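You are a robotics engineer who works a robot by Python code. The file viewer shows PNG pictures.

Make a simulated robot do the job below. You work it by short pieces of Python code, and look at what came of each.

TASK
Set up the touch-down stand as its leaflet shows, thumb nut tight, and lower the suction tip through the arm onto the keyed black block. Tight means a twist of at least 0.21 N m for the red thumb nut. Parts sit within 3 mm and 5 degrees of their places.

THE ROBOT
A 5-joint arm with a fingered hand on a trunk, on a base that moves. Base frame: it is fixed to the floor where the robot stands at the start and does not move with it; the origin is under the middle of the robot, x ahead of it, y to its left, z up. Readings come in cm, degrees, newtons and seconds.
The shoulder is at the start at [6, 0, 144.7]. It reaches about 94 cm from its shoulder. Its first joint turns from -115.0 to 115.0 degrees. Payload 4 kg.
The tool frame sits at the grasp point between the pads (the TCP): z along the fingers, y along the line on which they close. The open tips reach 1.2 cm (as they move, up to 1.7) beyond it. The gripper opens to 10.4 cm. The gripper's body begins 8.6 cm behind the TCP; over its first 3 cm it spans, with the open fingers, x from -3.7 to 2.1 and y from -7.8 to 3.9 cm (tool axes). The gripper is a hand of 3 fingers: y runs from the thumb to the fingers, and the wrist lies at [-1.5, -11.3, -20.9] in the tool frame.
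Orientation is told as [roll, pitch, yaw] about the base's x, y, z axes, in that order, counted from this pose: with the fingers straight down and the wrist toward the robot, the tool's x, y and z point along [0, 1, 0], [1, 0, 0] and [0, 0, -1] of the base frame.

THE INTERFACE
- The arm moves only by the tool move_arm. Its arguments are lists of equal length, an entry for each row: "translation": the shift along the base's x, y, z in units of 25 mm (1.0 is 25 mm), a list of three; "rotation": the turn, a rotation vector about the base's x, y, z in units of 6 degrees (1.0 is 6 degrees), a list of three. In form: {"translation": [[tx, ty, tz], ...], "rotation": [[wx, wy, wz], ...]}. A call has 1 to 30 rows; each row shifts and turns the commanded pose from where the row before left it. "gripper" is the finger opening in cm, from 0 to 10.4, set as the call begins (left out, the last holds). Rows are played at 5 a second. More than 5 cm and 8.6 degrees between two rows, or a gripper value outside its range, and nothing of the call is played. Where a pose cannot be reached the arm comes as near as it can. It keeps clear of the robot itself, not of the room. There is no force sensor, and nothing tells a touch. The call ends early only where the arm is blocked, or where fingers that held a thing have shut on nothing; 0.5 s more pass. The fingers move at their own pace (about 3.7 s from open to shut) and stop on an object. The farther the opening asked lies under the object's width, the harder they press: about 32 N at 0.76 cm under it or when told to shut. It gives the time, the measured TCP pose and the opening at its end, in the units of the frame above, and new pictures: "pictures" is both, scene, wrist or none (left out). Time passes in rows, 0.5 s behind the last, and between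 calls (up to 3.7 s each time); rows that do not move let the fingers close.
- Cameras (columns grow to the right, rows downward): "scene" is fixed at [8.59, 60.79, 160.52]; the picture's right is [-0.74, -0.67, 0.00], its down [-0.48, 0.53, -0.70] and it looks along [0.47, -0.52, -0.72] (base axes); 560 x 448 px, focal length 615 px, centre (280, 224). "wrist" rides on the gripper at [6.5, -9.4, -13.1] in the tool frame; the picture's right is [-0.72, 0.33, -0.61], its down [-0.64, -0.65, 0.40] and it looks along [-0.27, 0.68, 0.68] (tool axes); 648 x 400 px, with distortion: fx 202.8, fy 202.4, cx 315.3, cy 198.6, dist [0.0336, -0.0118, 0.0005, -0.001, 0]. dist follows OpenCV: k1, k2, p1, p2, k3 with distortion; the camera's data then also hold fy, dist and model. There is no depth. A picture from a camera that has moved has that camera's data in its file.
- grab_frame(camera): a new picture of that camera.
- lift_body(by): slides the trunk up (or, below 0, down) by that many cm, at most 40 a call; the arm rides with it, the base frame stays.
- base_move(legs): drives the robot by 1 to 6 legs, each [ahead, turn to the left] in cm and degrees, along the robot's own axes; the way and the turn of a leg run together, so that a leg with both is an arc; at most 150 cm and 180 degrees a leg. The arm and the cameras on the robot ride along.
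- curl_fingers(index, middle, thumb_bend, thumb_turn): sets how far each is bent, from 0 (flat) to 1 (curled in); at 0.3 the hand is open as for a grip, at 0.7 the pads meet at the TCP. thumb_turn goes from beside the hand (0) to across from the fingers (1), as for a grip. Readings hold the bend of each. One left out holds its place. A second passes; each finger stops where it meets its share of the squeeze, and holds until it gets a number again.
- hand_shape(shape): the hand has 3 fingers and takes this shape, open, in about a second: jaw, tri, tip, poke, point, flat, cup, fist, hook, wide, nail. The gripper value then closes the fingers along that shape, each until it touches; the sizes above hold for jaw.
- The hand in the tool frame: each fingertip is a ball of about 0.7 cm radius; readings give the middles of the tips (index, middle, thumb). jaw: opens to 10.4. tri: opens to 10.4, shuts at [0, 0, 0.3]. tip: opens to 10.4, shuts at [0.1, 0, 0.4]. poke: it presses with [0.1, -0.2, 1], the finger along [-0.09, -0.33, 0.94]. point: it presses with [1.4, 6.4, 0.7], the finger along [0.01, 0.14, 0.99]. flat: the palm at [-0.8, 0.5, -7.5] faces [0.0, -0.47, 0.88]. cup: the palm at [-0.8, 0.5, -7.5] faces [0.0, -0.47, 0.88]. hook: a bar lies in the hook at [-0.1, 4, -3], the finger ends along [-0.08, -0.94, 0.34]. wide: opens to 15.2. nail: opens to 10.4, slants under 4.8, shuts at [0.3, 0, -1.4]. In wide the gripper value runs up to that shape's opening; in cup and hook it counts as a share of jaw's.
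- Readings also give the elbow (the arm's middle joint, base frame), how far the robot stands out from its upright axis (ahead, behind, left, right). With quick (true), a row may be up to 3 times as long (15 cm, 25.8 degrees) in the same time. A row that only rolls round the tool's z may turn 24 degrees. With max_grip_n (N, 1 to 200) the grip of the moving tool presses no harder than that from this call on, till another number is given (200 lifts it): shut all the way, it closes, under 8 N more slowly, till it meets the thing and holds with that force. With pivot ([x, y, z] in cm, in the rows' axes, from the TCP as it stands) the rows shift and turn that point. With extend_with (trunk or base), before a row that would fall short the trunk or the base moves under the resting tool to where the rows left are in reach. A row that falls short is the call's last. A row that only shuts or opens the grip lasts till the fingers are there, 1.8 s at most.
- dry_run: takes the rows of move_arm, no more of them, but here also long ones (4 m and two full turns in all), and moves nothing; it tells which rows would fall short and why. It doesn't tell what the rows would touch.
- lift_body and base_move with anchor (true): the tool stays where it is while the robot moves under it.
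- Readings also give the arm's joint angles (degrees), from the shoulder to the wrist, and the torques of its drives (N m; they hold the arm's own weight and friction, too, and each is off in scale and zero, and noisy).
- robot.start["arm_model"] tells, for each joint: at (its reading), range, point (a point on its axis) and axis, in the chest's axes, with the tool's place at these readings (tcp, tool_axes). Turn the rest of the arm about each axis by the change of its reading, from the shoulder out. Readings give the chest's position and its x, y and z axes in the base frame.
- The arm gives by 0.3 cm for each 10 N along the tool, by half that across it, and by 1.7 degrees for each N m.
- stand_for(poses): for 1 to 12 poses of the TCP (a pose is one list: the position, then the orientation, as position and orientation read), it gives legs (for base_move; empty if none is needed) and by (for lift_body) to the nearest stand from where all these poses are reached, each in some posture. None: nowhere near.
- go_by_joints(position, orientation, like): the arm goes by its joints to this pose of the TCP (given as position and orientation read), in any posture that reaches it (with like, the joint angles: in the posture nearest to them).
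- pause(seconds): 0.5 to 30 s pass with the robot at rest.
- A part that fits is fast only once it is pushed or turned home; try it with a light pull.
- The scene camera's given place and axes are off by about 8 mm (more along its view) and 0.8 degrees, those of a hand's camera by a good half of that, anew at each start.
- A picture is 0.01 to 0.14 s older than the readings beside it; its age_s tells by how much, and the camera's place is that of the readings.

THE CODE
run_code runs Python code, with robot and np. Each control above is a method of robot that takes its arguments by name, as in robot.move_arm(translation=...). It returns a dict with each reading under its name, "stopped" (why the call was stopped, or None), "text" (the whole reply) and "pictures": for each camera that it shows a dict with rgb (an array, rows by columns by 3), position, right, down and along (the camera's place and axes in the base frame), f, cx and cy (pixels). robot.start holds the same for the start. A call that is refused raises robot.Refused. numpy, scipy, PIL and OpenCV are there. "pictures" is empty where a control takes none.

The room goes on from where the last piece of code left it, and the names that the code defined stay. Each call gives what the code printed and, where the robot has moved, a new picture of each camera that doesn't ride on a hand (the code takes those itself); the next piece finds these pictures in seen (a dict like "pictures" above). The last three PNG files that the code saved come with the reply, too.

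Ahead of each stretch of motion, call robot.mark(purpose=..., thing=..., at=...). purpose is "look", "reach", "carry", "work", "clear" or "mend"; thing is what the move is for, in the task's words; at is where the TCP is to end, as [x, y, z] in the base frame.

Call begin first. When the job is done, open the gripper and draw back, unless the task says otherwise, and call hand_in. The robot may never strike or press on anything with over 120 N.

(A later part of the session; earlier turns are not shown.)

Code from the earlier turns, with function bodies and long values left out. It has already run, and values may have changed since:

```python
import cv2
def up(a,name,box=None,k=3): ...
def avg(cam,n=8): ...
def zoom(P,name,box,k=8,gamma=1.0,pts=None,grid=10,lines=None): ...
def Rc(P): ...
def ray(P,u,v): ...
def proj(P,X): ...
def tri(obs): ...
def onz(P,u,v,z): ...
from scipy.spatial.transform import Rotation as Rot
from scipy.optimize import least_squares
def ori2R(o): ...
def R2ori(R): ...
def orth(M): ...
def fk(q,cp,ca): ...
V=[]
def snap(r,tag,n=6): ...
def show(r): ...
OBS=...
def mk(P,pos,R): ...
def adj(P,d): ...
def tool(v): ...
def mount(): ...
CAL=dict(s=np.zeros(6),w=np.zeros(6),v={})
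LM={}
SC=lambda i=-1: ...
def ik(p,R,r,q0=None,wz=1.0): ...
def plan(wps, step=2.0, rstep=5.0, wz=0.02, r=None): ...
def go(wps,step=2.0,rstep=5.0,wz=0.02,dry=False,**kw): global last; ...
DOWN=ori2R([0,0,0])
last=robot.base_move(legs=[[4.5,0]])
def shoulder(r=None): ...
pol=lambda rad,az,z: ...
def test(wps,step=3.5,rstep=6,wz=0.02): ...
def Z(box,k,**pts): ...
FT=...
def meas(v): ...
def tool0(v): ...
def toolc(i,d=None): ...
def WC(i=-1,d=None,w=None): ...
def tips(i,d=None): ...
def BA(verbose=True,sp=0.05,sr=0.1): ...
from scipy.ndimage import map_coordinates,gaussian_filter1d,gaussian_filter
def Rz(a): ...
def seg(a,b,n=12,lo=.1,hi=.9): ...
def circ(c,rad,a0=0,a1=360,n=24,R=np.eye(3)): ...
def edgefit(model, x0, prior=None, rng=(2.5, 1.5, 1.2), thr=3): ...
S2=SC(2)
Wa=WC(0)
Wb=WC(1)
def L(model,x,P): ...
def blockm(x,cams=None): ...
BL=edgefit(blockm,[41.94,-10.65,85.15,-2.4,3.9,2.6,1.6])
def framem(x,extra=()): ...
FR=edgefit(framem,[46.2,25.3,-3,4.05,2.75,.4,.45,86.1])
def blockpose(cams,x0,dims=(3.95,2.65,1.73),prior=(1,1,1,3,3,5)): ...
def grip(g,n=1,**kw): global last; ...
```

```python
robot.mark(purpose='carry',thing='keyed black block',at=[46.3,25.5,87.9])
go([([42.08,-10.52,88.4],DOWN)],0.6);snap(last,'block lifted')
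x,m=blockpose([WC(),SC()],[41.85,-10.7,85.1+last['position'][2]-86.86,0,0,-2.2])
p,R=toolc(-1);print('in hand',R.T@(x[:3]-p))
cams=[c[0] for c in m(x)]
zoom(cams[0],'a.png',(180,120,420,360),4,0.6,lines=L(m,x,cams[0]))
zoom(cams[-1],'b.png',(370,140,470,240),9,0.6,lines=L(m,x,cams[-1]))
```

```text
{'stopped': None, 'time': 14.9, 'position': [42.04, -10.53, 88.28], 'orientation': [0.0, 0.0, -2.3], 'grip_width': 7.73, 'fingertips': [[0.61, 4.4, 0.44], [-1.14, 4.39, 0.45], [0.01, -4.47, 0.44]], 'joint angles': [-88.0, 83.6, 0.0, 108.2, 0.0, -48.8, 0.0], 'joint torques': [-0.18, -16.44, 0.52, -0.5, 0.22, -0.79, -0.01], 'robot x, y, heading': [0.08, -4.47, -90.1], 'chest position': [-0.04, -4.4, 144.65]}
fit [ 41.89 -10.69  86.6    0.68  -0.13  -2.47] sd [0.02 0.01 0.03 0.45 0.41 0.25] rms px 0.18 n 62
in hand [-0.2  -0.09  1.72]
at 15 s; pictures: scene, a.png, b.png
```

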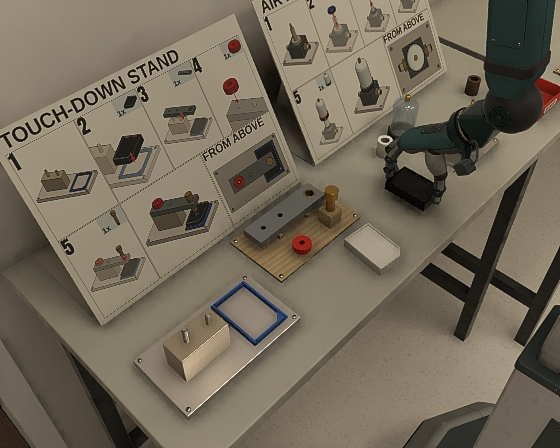

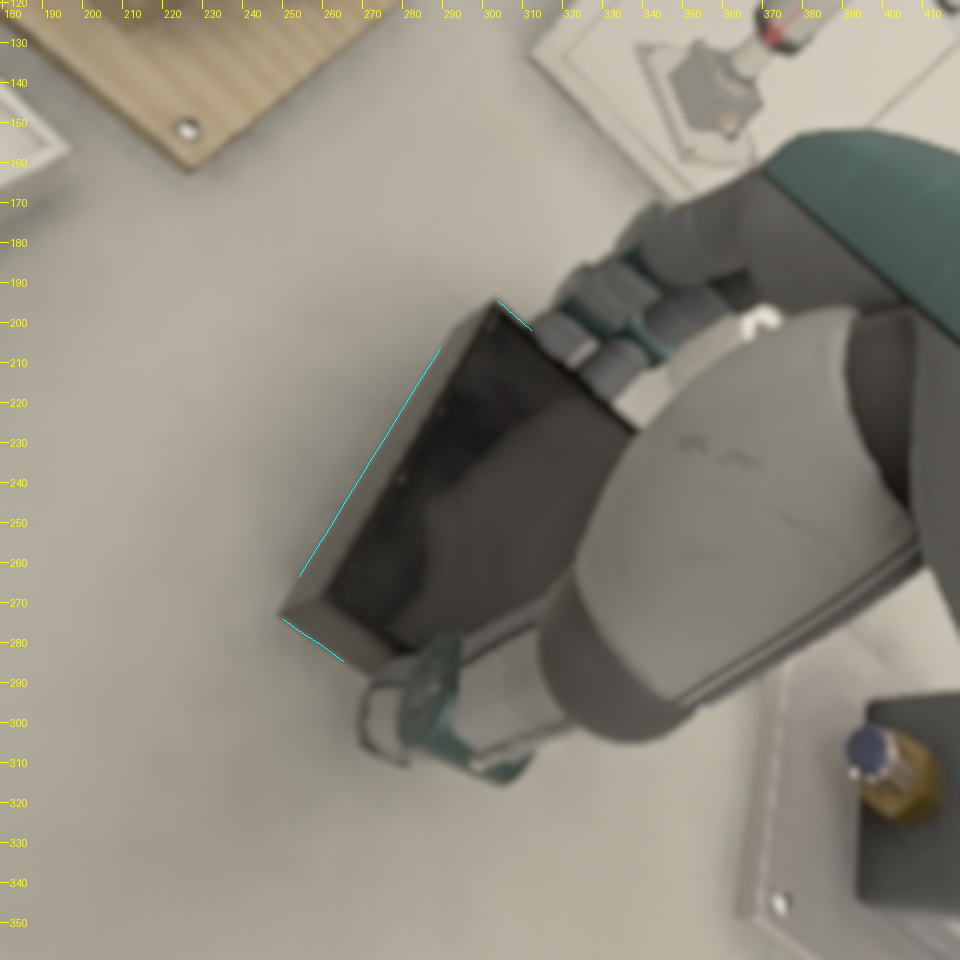

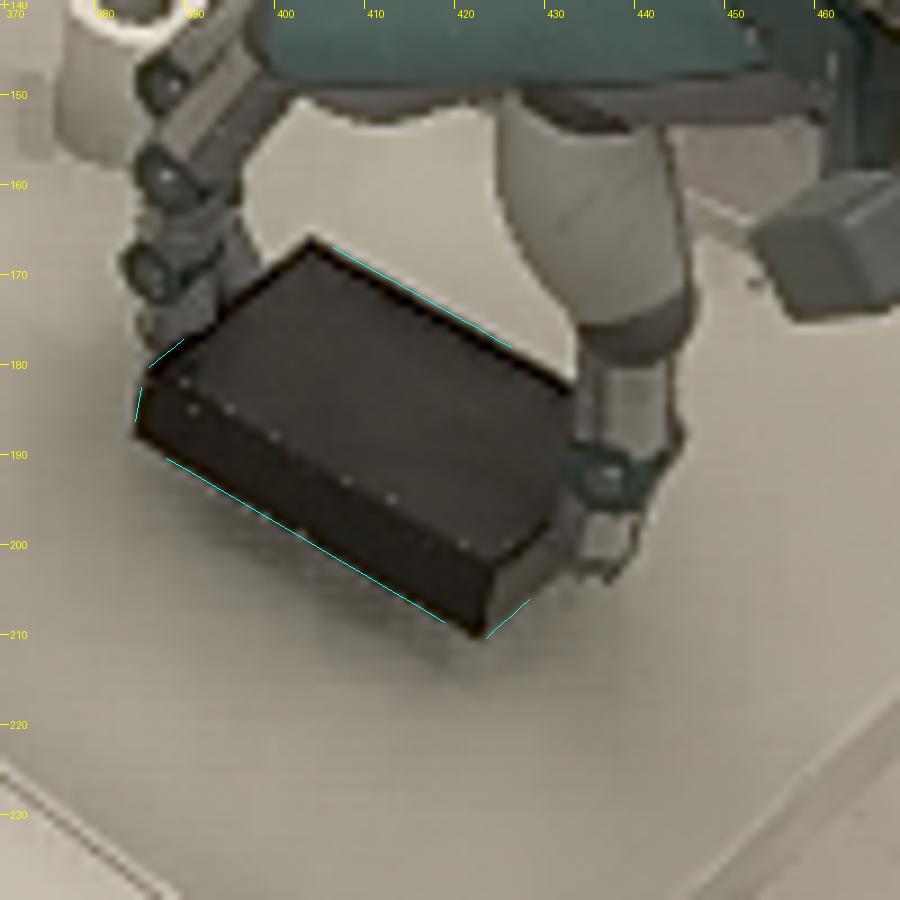

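```python
go([([43,-10.56,95.3],DOWN)],1.5)
last=robot.base_move(legs=[[-36.7,0]]);show(last);snap(last,'near frame')
if not last['stopped'] and last['grip_width']>7:
    go([([46.35,25.57,91],DOWN,1.5),([46.35,25.57,89.3],DOWN,.8)]);snap(last,'over frame')
zoom(WC(),'a.png',(0,0,648,400),2,0.7,grid=50,pts=proj(WC(),[LM[n] for n in LM if n[0] in 'pc']))
zoom(SC(),'b.png',(150,240,320,390),7,0.7)
```

```text
{'stopped': None, 'time': 16.2, 'position': [42.92, -10.56, 95.49], 'orientation': [0.0, 0.0, -2.3], 'grip_width': 7.74, 'fingertips': [[0.61, 4.4, 0.44], [-1.1, 4.56, 0.5], [-0.02, -4.53, 0.28]], 'joint angles': [-88.0, 71.4, 0.0, 117.7, 0.0, -46.1, 0.0], 'joint torques': [0.02, -16.51, 0.62, -0.63, 0.17, -0.77, 0.07], 'robot x, y, heading': [0.08, -4.47, -90.1], 'chest position': [-0.06, -4.39, 144.65]}
{'stopped': None, 'time': 18.7, 'position': [42.99, 26.59, 95.4], 'orientation': [0.2, 0.0, -2.5], 'grip_width': 7.74, 'fingertips': [[0.61, 4.4, 0.44], [-1.06, 4.39, 0.35], [-0.02, -4.53, 0.28]], 'joint angles': [-88.0, 71.4, 0.0, 117.6, 0.0, -46.1, 0.0], 'joint torques': [-0.64, -16.72, 0.61, -0.8, 0.17, -0.82, 0.07], 'robot x, y, heading': [-0.08, 33.07, -90.6], 'chest position': [0.15, 33.01, 144.68]}
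{'stopped': None, 'time': 21.1, 'position': [46.46, 25.53, 89.2], 'orientation': [-0.1, 0.1, -3.5], 'grip_width': 7.74, 'fingertips': [[0.61, 4.4, 0.44], [-1.06, 4.39, 0.35], [-0.02, -4.53, 0.28]], 'joint angles': [-86.8, 81.7, 0.0, 103.2, 0.0, -41.8, -0.2], 'joint torques': [0.56, -17.2, 0.36, -0.69, 0.2, -0.9, -0.02], 'robot x, y, heading': [-0.08, 33.05, -90.5], 'chest position': [0.25, 33.13, 144.76]}
at 21 s; pictures: scene, a.png, b.png
```

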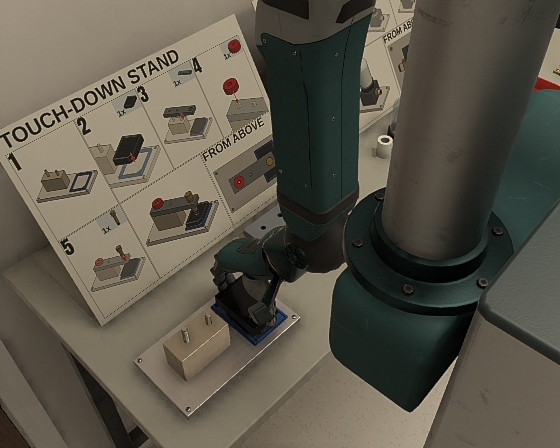

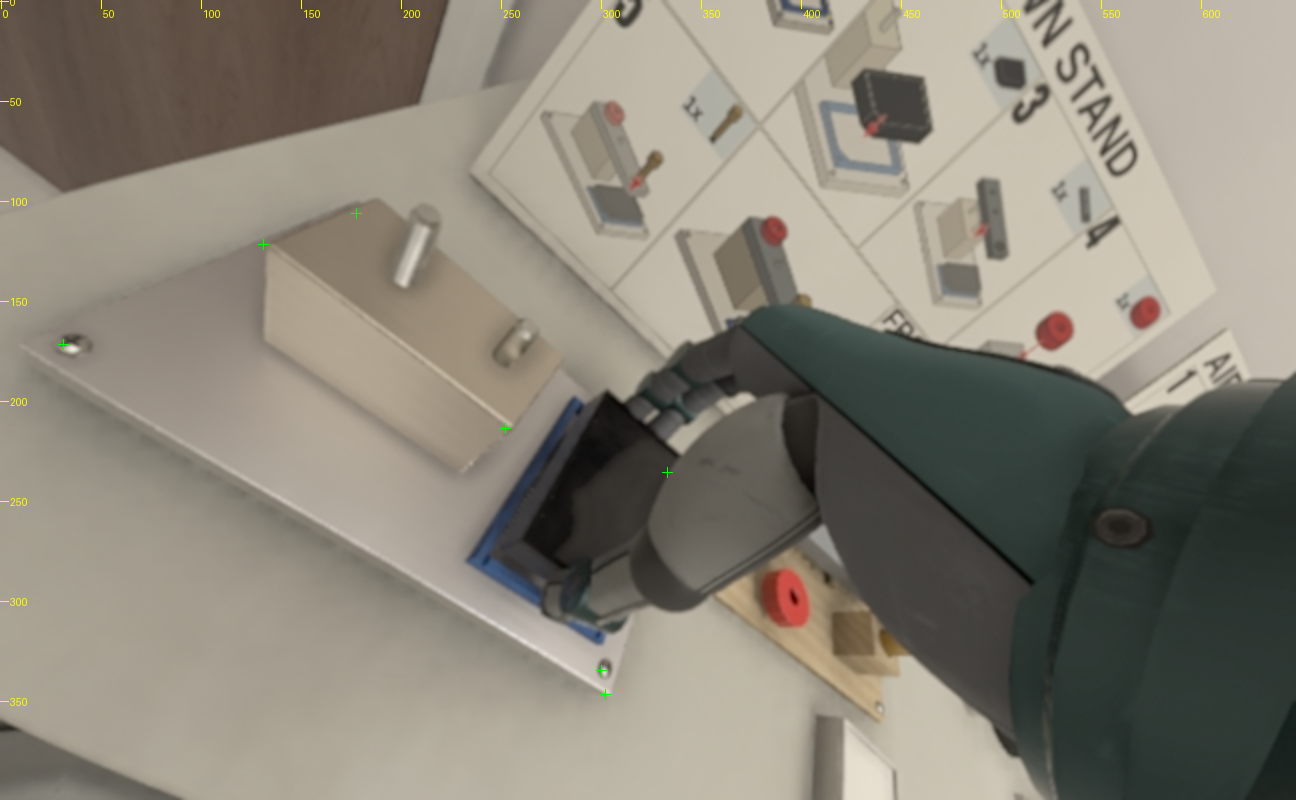

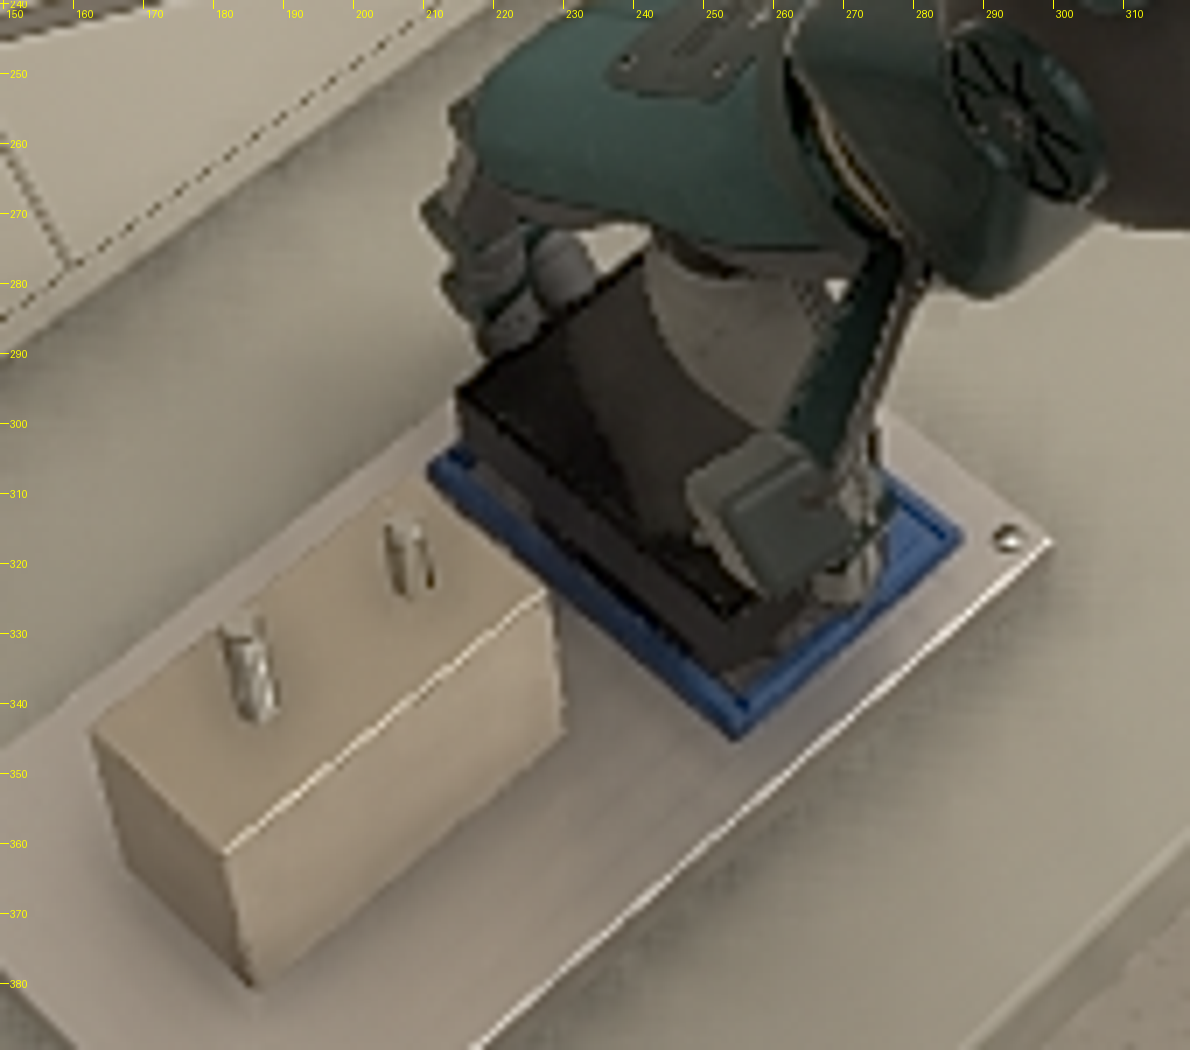

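```python
print([(i,v['tag']) for i,v in enumerate(V)])
zoom(WC(8),'a.png',(0,85,330,365),4,0.7)
zoom(WC(7),'b.png',(90,90,400,380),4,0.7)
zoom(WC(8),'c.png',(290,30,600,380),3.5,0.7)
```

```text
[(0, 'start'), (1, 'turn45'), (2, 'turn90'), (3, 'over block'), (4, 'at block'), (5, 'block gripped'), (6, 'block lifted'), (7, 'near frame'), (8, 'over frame')]
at 21 s; pictures: a.png, b.png, c.png
```

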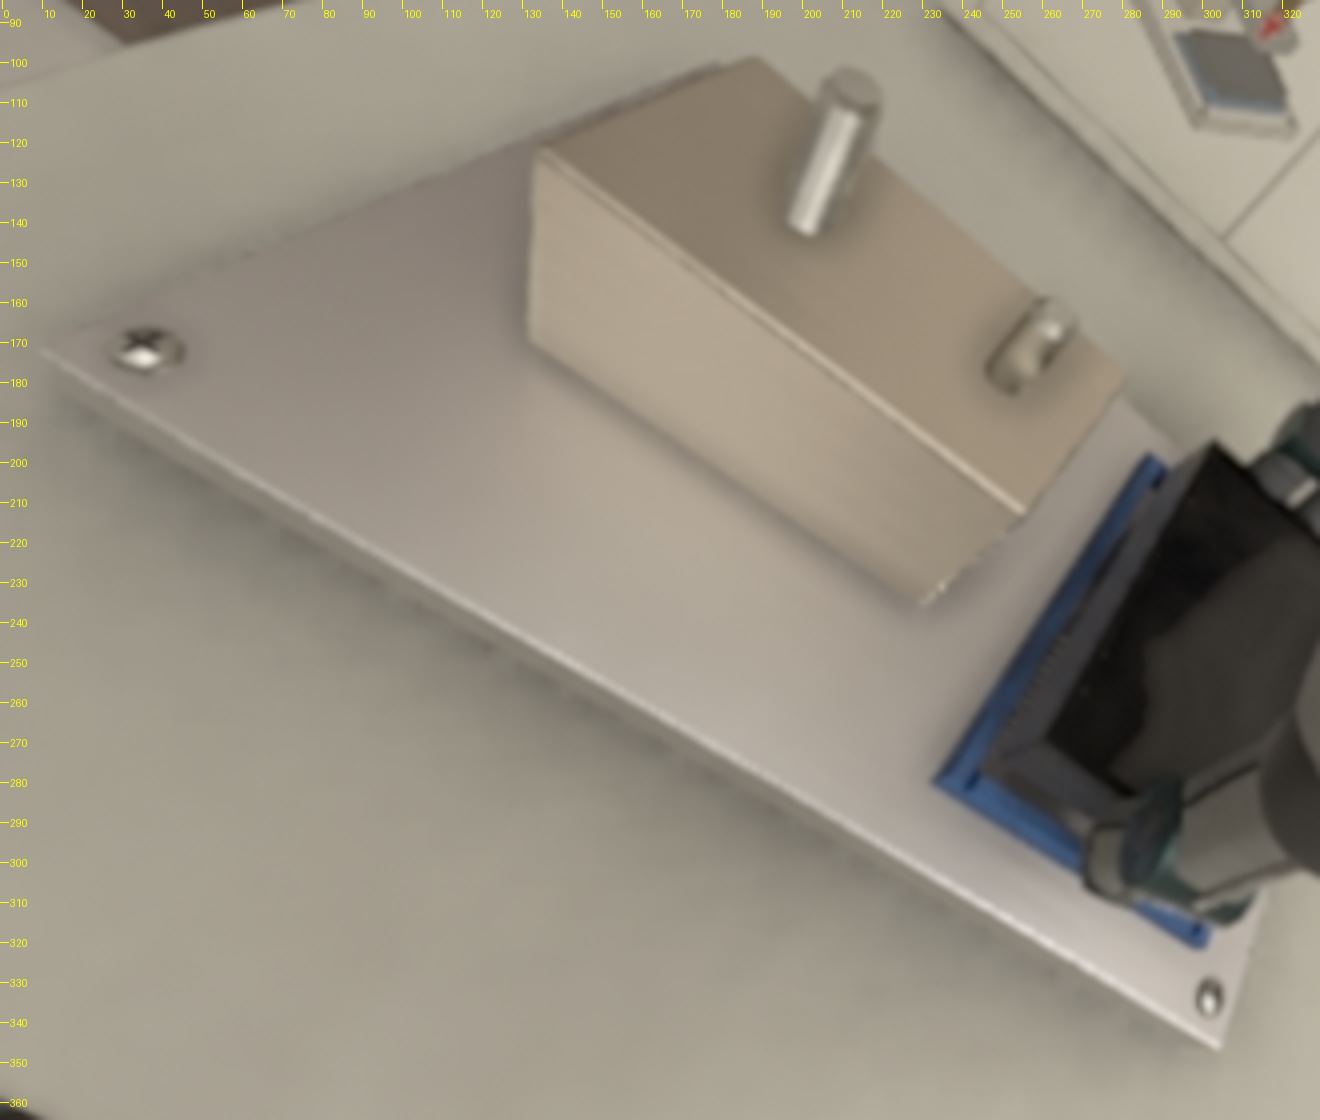

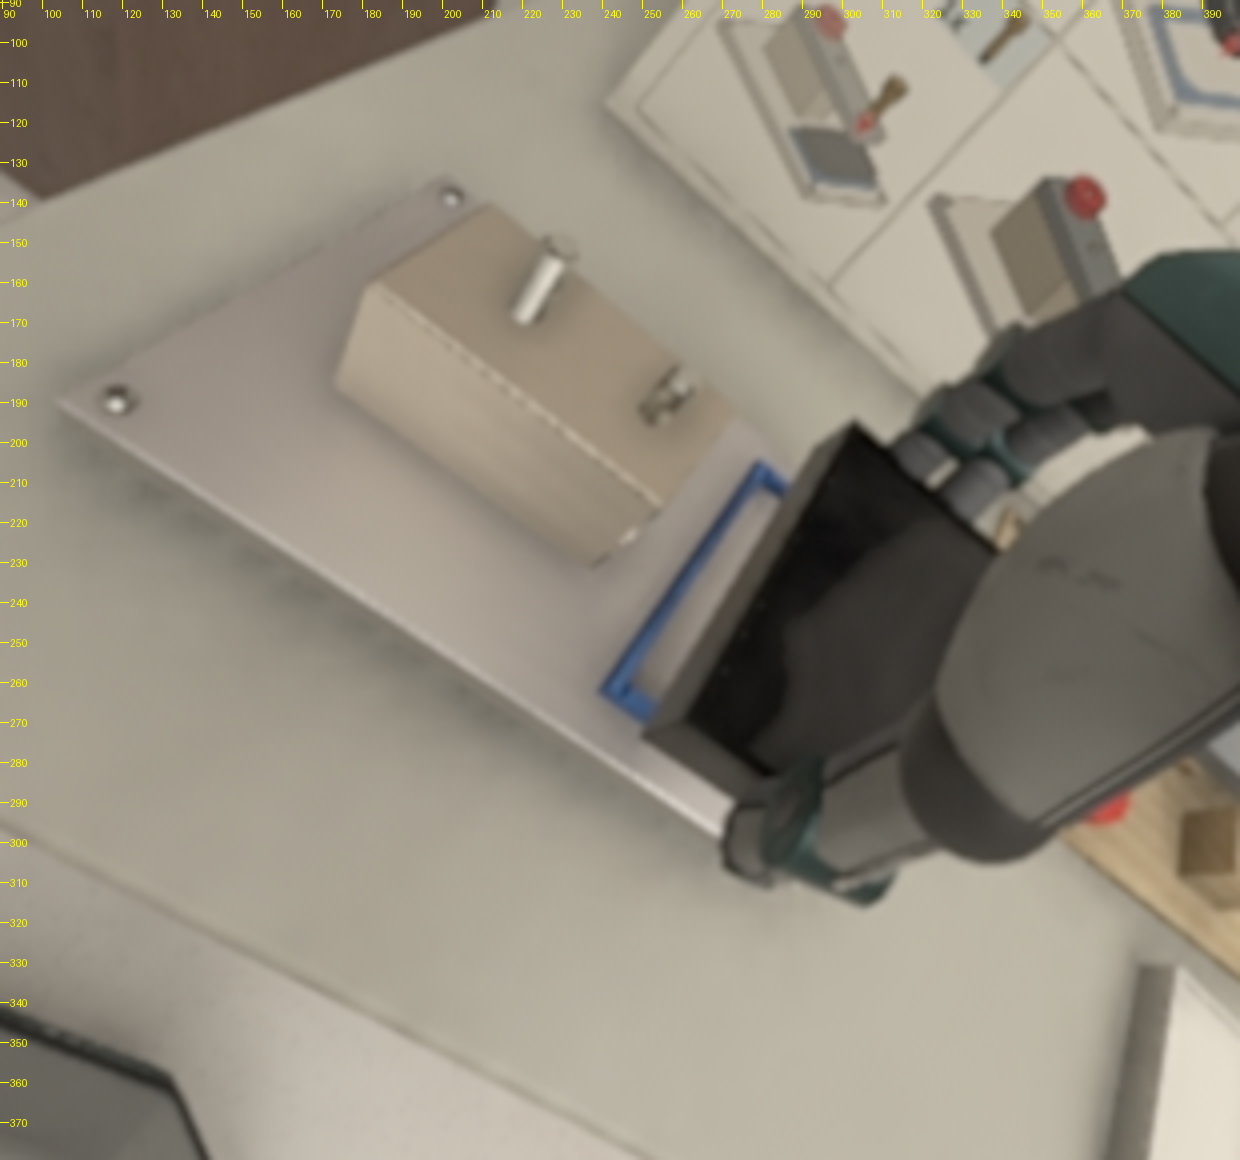

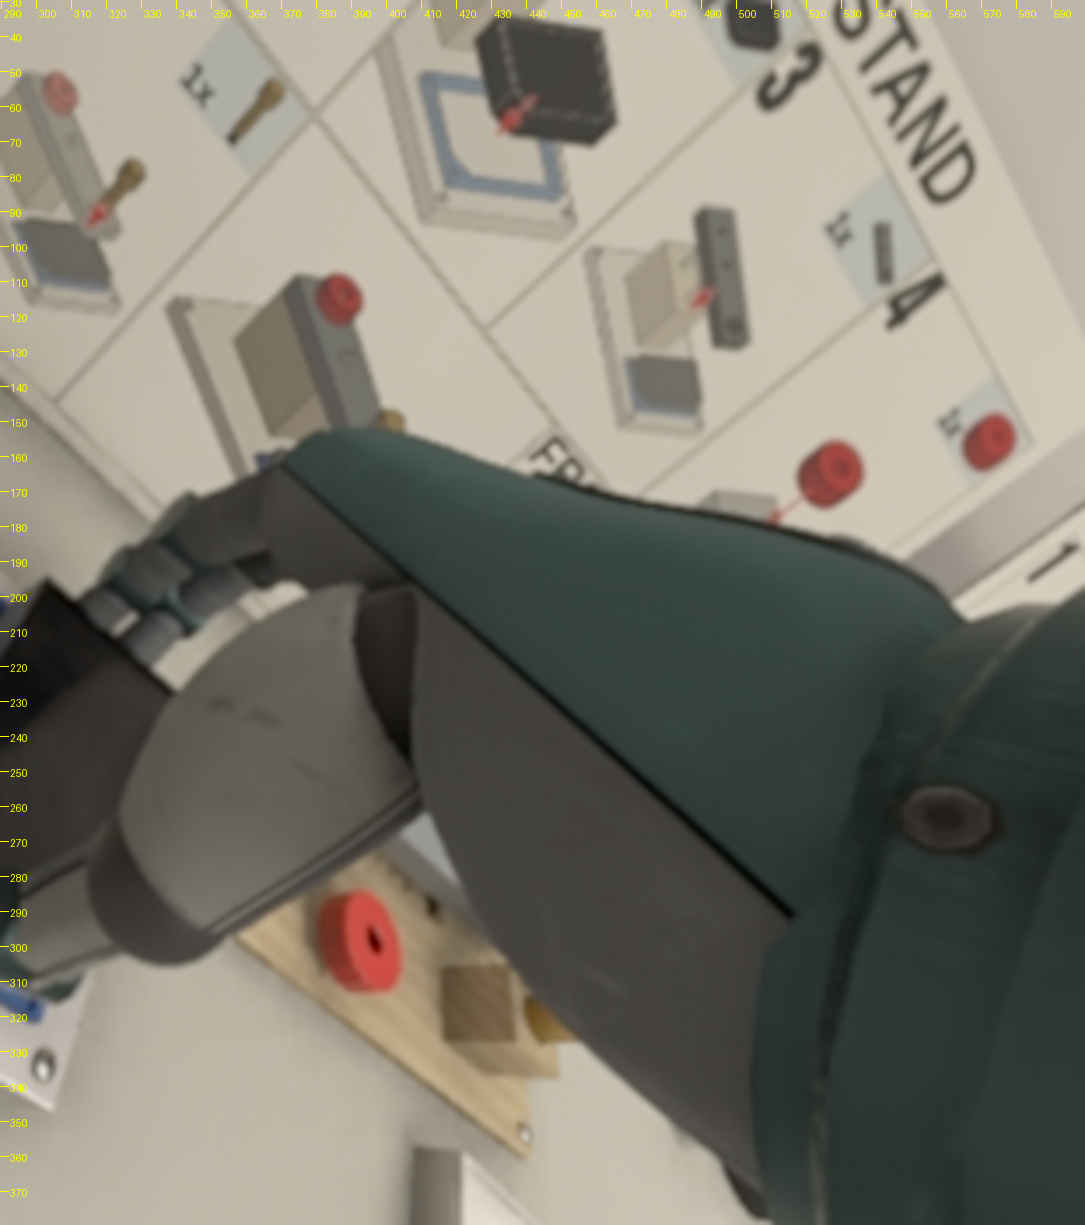

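```python
OBS['S'].update(Z((80,80),6,lfn=(465,736),l4n=(898,20)));OBS['S'].update(postFL=(162.4,343.9),stud=(183.7,329.3),cNL=(187.4,415.6))
OBS[8]={**Z((0,85),4,pNL=(147,350),pNR=(1209,997),cNR=(1220,1049),postNL=(538,149),postNR=(1024,514),postFL=(757,55),stud=(852,90),cNL=(38,349)),**Z((290,30),3.5,nut=(375,939),tNR=(525,1133),lfn=(341,298),l4n=(842,468))}
OBS[7]=Z((90,90),4,pNL=(119,401),pFL=(452,196),postNL=(369,284),postNR=(662,508),postFL=(489,203),stud=(560,248),cNL=(55,402),lfn=(1087,196))
OBS[4]=Z((180,120),4,tNR=(207,92),fNL=(822,907));OBS[6]=Z((180,120),4,tNR=(188,130),fNL=(781,901))
FT+=[(4,'S',0,(384.0,178.0))]
BA()
S2=SC(2);Wa=WC(0);Wb=WC(1);W3=WC(3)
FR=edgefit(framem,FR);BL=edgefit(blockm,BL)
for i in (6,7,8):
    p,R=toolc(i);x,m=blockpose([WC(i),SC(i)],np.r_[p+R@[-.2,-.09,1.72],0,0,R2ori(R)[2]],dims=BL[4:]);print(i,p,R2ori(R),'in hand',R.T@(x[:3]-p))
cams=[c[0] for c in m(x)]
zoom(cams[0],'a.png',(210,170,350,340),6,0.5,lines=L(m,x,cams[0]))
zoom(cams[-1],'b.png',(200,260,305,350),9,0.5,lines=L(m,x,cams[-1]))
```

```text
cost 53.35621396714503 scene [-0.01  0.14  1.23 -1.17  0.37  1.06] [0.18 0.19 0.18 0.11 0.1  0.08] wrist [ 0.42 -0.29  0.08  0.27  0.21  0.28] [0.09 0.09 0.12 0.1  0.1  0.07] tip [-0.06  0.03  0.01 -0.08 -0.18  0.  ]
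1 [-0.04 -0.05  0.04  0.03 -0.   -0.01]
2 [-0.   -0.01 -0.02  0.02  0.05 -0.01]
0 [ 0.04 -0.03 -0.01  0.05  0.01 -0.03]
3 [ 0.02  0.02 -0.03  0.03 -0.04  0.07]
8 [-0.03  0.02 -0.01  0.01 -0.04 -0.02]
7 [ 0.03  0.01 -0.02 -0.03  0.03 -0.05]
4 [-0.03  0.03  0.01 -0.07  0.02  0.1 ]
6 [ 0.02  0.    0.03  0.03 -0.02 -0.04]
bCR [ 39.07 -13.37  86.76] [0.09 0.11 0.15]
bFL [45.9  -8.28 86.76] [0.09 0.09 0.15]
bFLb [45.92 -8.32 85.09] [0.1  0.11 0.15]
bFR [ 45.7  -13.53  86.76] [0.09 0.1  0.15]
bNLb [38.08 -7.94 85.09] [0.08 0.08 0.15]
blue [ 43.85 -38.92  85.87] [0.13 0.21 0.19]
brown [ 49.55 -44.98  88.3 ] [0.16 0.26 0.22]
cNL [41.43 41.77 86.13] [0.1  0.09 0.15]
cNR [40.27 20.98 86.1 ] [0.09 0.08 0.14]
fFL [ 46.37 -23.15  85.81] [0.12 0.14 0.17]
fNL [ 38.78 -22.72  85.81] [0.1  0.13 0.17]
fNR [ 38.19 -33.3   85.81] [0.1  0.16 0.17]
fstud [ 42.36 -28.23  95.6 ] [0.12 0.15 0.17]
h1 [54.85 12.62 87.79] [0.09 0.09 0.14]
h2 [54.64  8.84 87.79] [0.09 0.09 0.14]
h3 [54.26  1.89 87.79] [0.09 0.09 0.14]
l2 [ 58.16 -45.82  87.21] [0.17 0.25 0.22]
l4n [ 69.58   3.58 103.54] [0.13 0.13 0.16]
lbl [61.04 13.14 88.12] [0.1  0.09 0.14]
lbr [60.33  0.33 88.13] [0.1  0.09 0.15]
lfn [65.71 23.84 94.81] [0.14 0.11 0.16]
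lnut [62.53  9.89 91.02] [0.1  0.1  0.15]
lpin [62.35  7.41 91.04] [0.1  0.1  0.15]
ltip [62.16  2.87 91.02] [0.1  0.1  0.15]
nut [48.54 10.66 87.17] [0.09 0.08 0.14]
pFL [52.24 40.56 86.22] [0.11 0.1  0.14]
pFR [51.1  21.02 86.22] [0.1  0.09 0.14]
pNL [42.05 41.09 86.22] [0.1  0.09 0.14]
pNR [40.94 21.61 86.22] [0.09 0.08 0.14]
postFL [48.93 38.38 91.07] [0.11 0.09 0.14]
postNL [45.05 38.53 91.14] [0.1  0.09 0.14]
postNR [44.63 30.76 91.14] [0.1  0.08 0.14]
stud [46.87 36.08 93.8 ] [0.1  0.09 0.14]
tFL [57.6  16.33 85.65] [0.1  0.09 0.14]
tFR [56.74 -1.22 85.65] [0.12 0.1  0.14]
tNL [47.48 16.83 85.65] [0.09 0.08 0.14]
tNR [46.5  -0.7  85.65] [0.08 0.08 0.14]
tip [49.    2.97 92.62] [0.09 0.08 0.14]
S rms 0.12 {}
1 rms 0.26 {'tFR': array([-0.52,  0.85])}
2 rms 0.11 {}
0 rms 0.25 {}
3 rms 0.15 {}
8 rms 0.13 {}
7 rms 0.19 {}
4 rms 0.19 {}
6 rms 0.10 {}
ft rms 0.51 {(3, 'W', 2): array([ 0.03, -1.74])}
fit [46.27 25.26 -3.11  3.96  2.66  0.66  0.34 86.29] sd [0.01 0.01 0.13 0.02 0.02 0.03 0.06 0.02] rms px 0.35 n 184
fit [ 41.87 -10.75  85.05  -2.4    3.94   2.65   1.72] sd [0.02 0.01 0.03 0.16 0.02 0.01 0.05] rms px 0.16 n 144
fit [ 41.84 -10.71  86.64   0.56   0.04  -2.8 ] sd [0.02 0.01 0.03 0.44 0.4  0.24] rms px 0.14 n 62
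6 [ 42.01 -10.49  88.35] [ 0.   -0.02 -2.24] in hand [-0.22 -0.16  1.71]
fit [43.05 26.34 93.37  2.48 -2.2  -1.57] sd [0.04 0.02 0.07 1.06 0.65 0.27] rms px 0.20 n 55
7 [43.03 26.64 95.37] [ 0.04 -0.01 -2.55] in hand [-0.3   0.03  2.  ]
fit [46.32 25.39 87.34 -2.71 -3.93 -5.44] sd [0.06 0.03 0.11 1.65 1.12 0.33] rms px 0.41 n 51
8 [46.37 25.62 89.24] [-0.12  0.07 -3.5 ] in hand [-0.22 -0.03  1.89]
at 21 s; pictures: a.png, b.png
```

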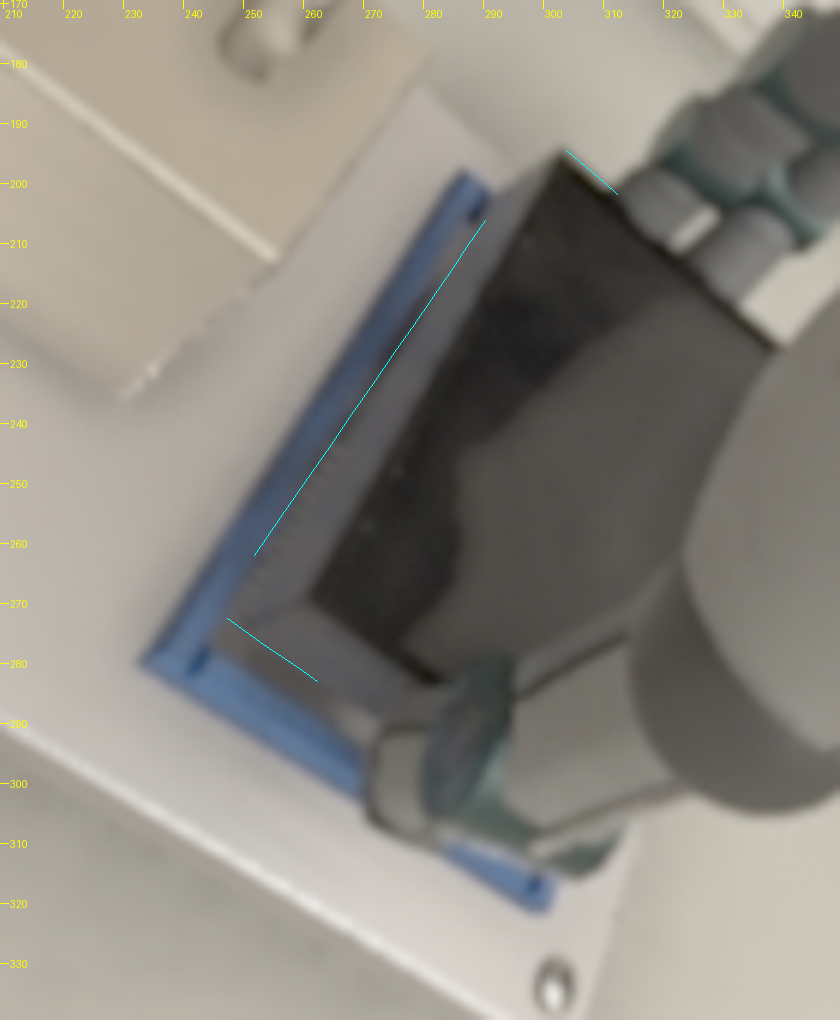

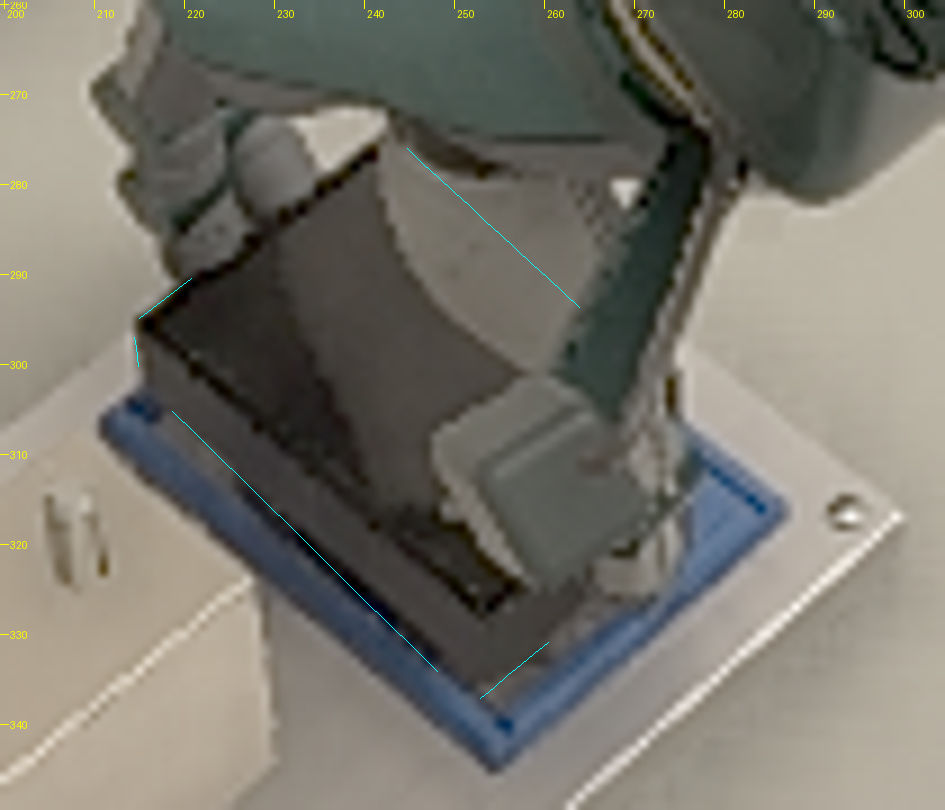

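```python
def rel(ds,step=1.0,R=None,**kw):
    p=np.array(last['position'],float);return go([(p+np.array(d),R) for d in ds],step,**kw)
rel([(0.06,-0.14,-0.4),(0.06,-0.14,-1.45)],0.35);snap(last,'block in')
print([m[0] for m in meas(V[-1])])
zoom(WC(),'a.png',(210,170,350,340),6,0.5)
zoom(SC(),'b.png',(200,260,305,350),9,0.5)
```

```text
{'stopped': None, 'time': 22.4, 'position': [46.45, 25.42, 88.28], 'orientation': [-0.3, 0.0, -3.5], 'grip_width': 7.67, 'fingertips': [[0.61, 4.28, 0.46], [-1.06, 4.39, 0.35], [-0.01, -4.54, 0.29]], 'joint angles': [-86.5, 83.6, 0.0, 101.0, 0.0, -41.5, -0.5], 'joint torques': [1.15, -15.01, 0.35, -0.9, 0.19, -0.01, -0.1], 'robot x, y, heading': [-0.08, 33.05, -90.5], 'chest position': [0.11, 33.07, 144.68]}
[array([46.45, 25.42, 88.28]), array([46.39, 25.35, 88.19]), array([46.49, 25.36, 88.17])]
at 22 s; pictures: scene, a.png, b.png
```

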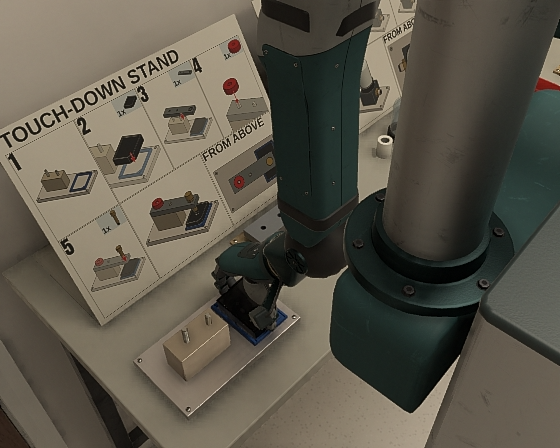

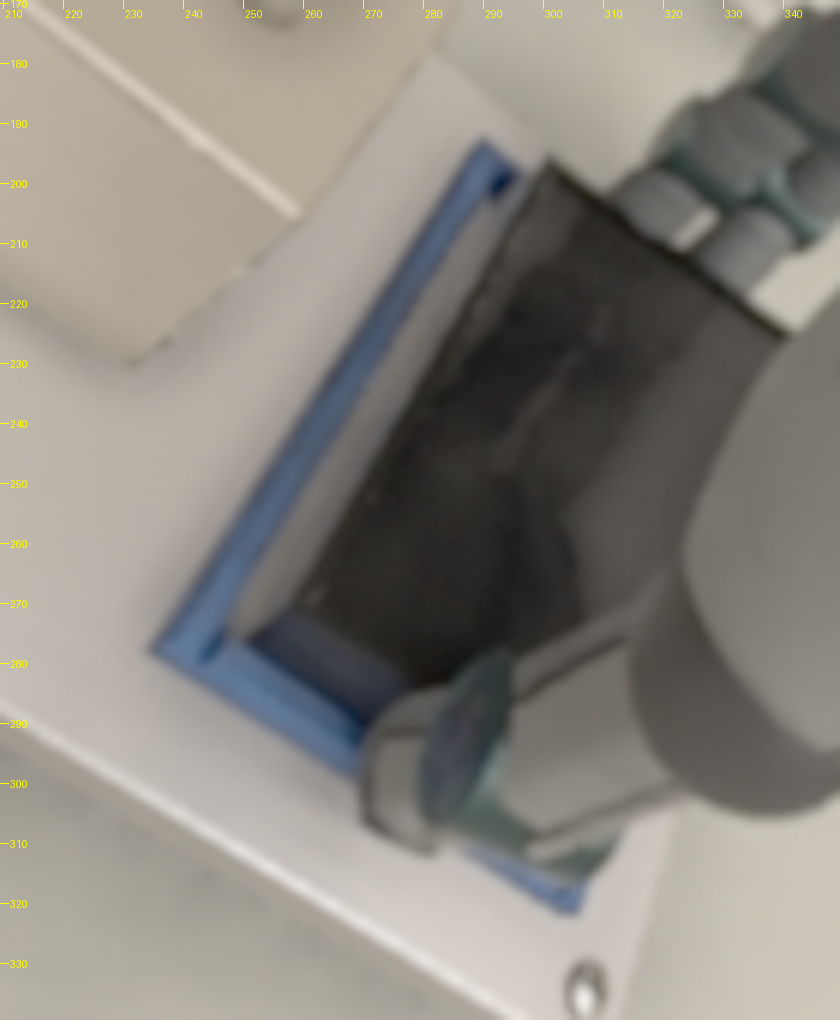

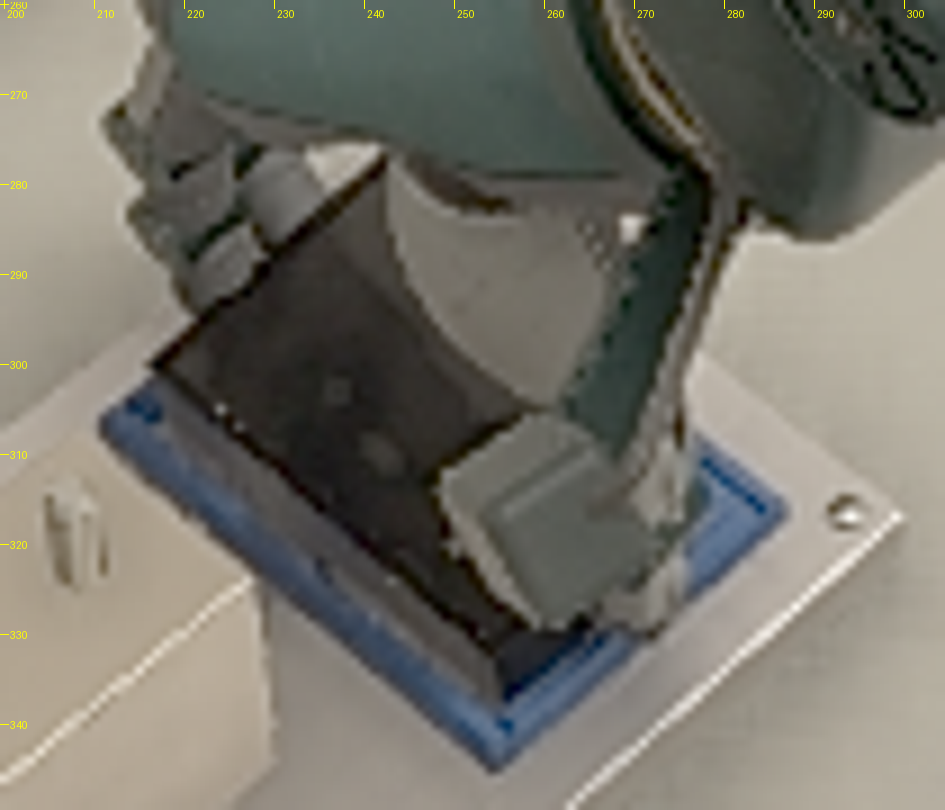

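```python
def pnp(i,obs,sp=.08,sr=.1):
    def f(d): return np.r_[((proj(WC(i,d),[LM[n] for n in obs])-np.array(list(obs.values())))/.3).ravel(),d/([sp]*3+[sr]*3)]
    so=least_squares(f,np.zeros(6),loss='soft_l1');CAL['v'][i%len(V)]=so.x;p,R=toolc(i);print('pnp',so.x,'tool',p,R2ori(R),'rms %.2f'%(.3*np.sqrt(np.mean(so.fun[:-6]**2))))
def track(i,ref,names,half=7,srch=6,verbose=False):
    # find landmarks of view ref in view i, warping the patch by a horizontal plane through the landmark
    A,B=WC(ref),WC(i);out={}
    for n in names:
        X=LM[n];c=proj(B,X)[0];c0=np.round(c).astype(int)
        if not(half+srch<c0[0]<647-half-srch and half+srch<c0[1]<399-half-srch):continue
        nz=np.array([-.87,.05,.49]) if n[0]=='l' else np.array([0,0,1.])
        g=np.array([(c[0]+a,c[1]+b) for b in range(-half,half+1) for a in range(-half,half+1)])
        K=np.array([[B['f'],0,B['cx']],[0,B['fy'],B['cy']],[0,0,1.]]);xy=cv2.undistortPoints(g[:,None],K,B['dist'])[:,0];d=np.c_[xy,np.ones(len(xy))]@Rc(B).T
        Y=B['position']+d*((X-B['position'])@nz/(d@nz))[:,None];uv=proj(A,Y).reshape(2*half+1,2*half+1,2).astype(np.float32)
        t=cv2.remap(A['rgb'].astype(np.float32),uv[...,0],uv[...,1],cv2.INTER_CUBIC)
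        h=half+srch;s=B['rgb'][c0[1]-h:c0[1]+h+1,c0[0]-h:c0[0]+h+1].astype(np.float32)
        M=cv2.matchTemplate(s,t,cv2.TM_CCOEFF_NORMED);Mu=cv2.resize(M,None,fx=20,fy=20,interpolation=cv2.INTER_LANCZOS4);Mu=gaussian_filter(Mu,6);_,mx,_,lo=cv2.minMaxLoc(Mu)
        if verbose:print(n,round(mx,2),c0+(np.array(lo)+.5)/20-.5-srch-c)
        if mx>.78:out[n]=tuple(c0+(np.array(lo)+.5)/20-.5-srch)
    return out
o=track(9,8,OBS[8].keys(),verbose=True);pnp(9,o)
Wc,Sc=WC(9),SC(9)
def m(x):
    a,b,h=BL[4:];R=Rot.from_euler('xyz',x[3:],degrees=True).as_matrix();F=lambda u,v,zz:x[:3]+R@[u,v,zz];o=[]
    for P in (Wc,Sc): o+=[(P,*seg(F(a,-b+.3,h),F(a,b,h))),(P,*seg(F(-a,b,h-.05),F(a,b,h-.05))),(P,*seg(F(-a,.9,0),F(-a,b,0),6)),(P,*seg(F(-a,b,0),F(-a,b,h),5,.2,.8))]
    return o
x=edgefit(m,[46.26,25.0,86.55,-10,0,-3.6],rng=(2,1.5,1.2))
zoom(Wc,'a.png',(210,170,350,340),6,0.5,lines=L(m,x,Wc))
zoom(Sc,'b.png',(200,260,305,350),9,0.5,lines=L(m,x,Sc))
```

```text
pNL 0.96 [-0.78  0.06]
pNR 0.95 [0.42 0.28]
cNR 0.96 [0.53 0.57]
postNL 0.79 [1.72 1.62]
postNR 0.93 [0.02 0.12]
postFL 0.99 [-0.04 -0.33]
stud 0.96 [-0.02 -0.7 ]
nut 0.97 [ 0.46 -0.07]
tNR 0.97 [0.48 0.24]
lfn 0.99 [ 0.44 -0.28]
l4n 0.99 [ 0.67 -0.22]
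pnp [ 0.02  0.01 -0.05  0.02  0.02 -0.03] tool [46.47 25.4  88.18] [-0.31  0.04 -3.53] rms 0.60
fit [46.18 24.97 86.68 -8.27  0.99 -3.89] sd [0.05 0.03 0.09 0.63 0.76 0.27] rms px 0.40 n 68
at 22 s; pictures: a.png, b.png
```

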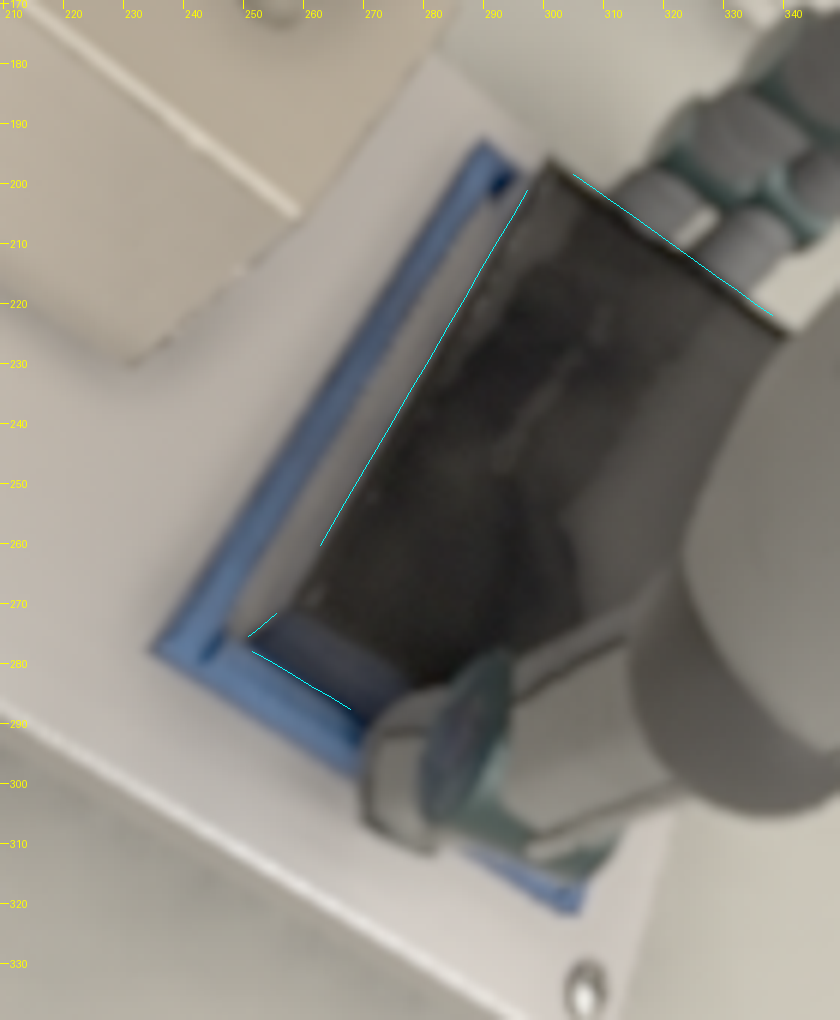

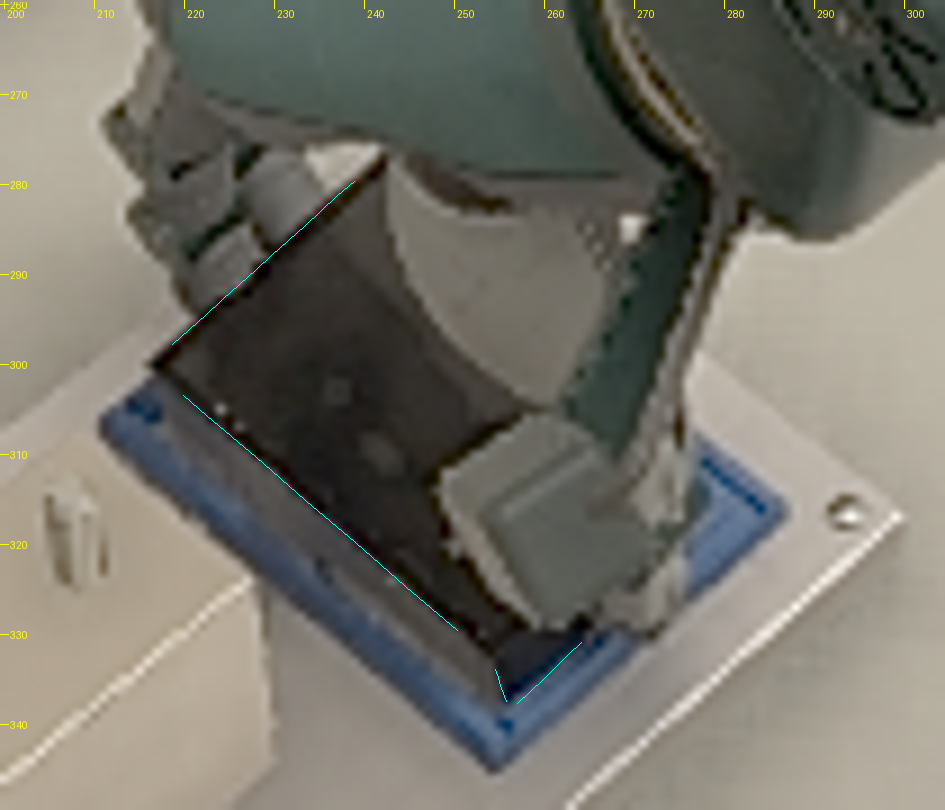

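```python
robot.mark(purpose='mend',thing='keyed black block',at=[46.53,25.76,88.1])
rel([(0.02,0.05,0.35),(0.08,0.38,0.35)],0.2);snap(last,'block slid')
o=track(-1,8,[n for n in OBS[8] if n!='postNL']);pnp(-1,o)
Wc,Sc=WC(),SC()
x=edgefit(m,x+[.05,.3,0,0,0,0],rng=(2,1.5,1.2))
zoom(Wc,'a.png',(210,170,350,340),6,0.5,lines=L(m,x,Wc))
zoom(Sc,'b.png',(200,260,305,350),9,0.5,lines=L(m,x,Sc))
```

```text
{'stopped': None, 'time': 23.4, 'position': [46.56, 25.79, 88.18], 'orientation': [0.0, 0.1, -3.4], 'grip_width': 7.68, 'fingertips': [[0.52, 4.36, 0.36], [-1.06, 4.39, 0.35], [-0.06, -4.57, 0.27]], 'joint angles': [-87.0, 83.6, 0.0, 101.0, 0.0, -41.5, 0.0], 'joint torques': [-0.67, -17.65, 0.54, -1.21, 0.12, -1.05, 0.11], 'robot x, y, heading': [-0.08, 33.05, -90.5], 'chest position': [0.25, 33.13, 144.61]}
pnp [-0.04 -0.07 -0.04 -0.    0.04  0.01] tool [46.51 25.77 88.12] [-0.03  0.13 -3.41] rms 0.09
fit [46.19 25.42 86.61 -4.29  0.75 -3.52] sd [0.05 0.03 0.09 0.63 0.77 0.26] rms px 0.39 n 66
at 23 s; pictures: scene, a.png, b.png
```

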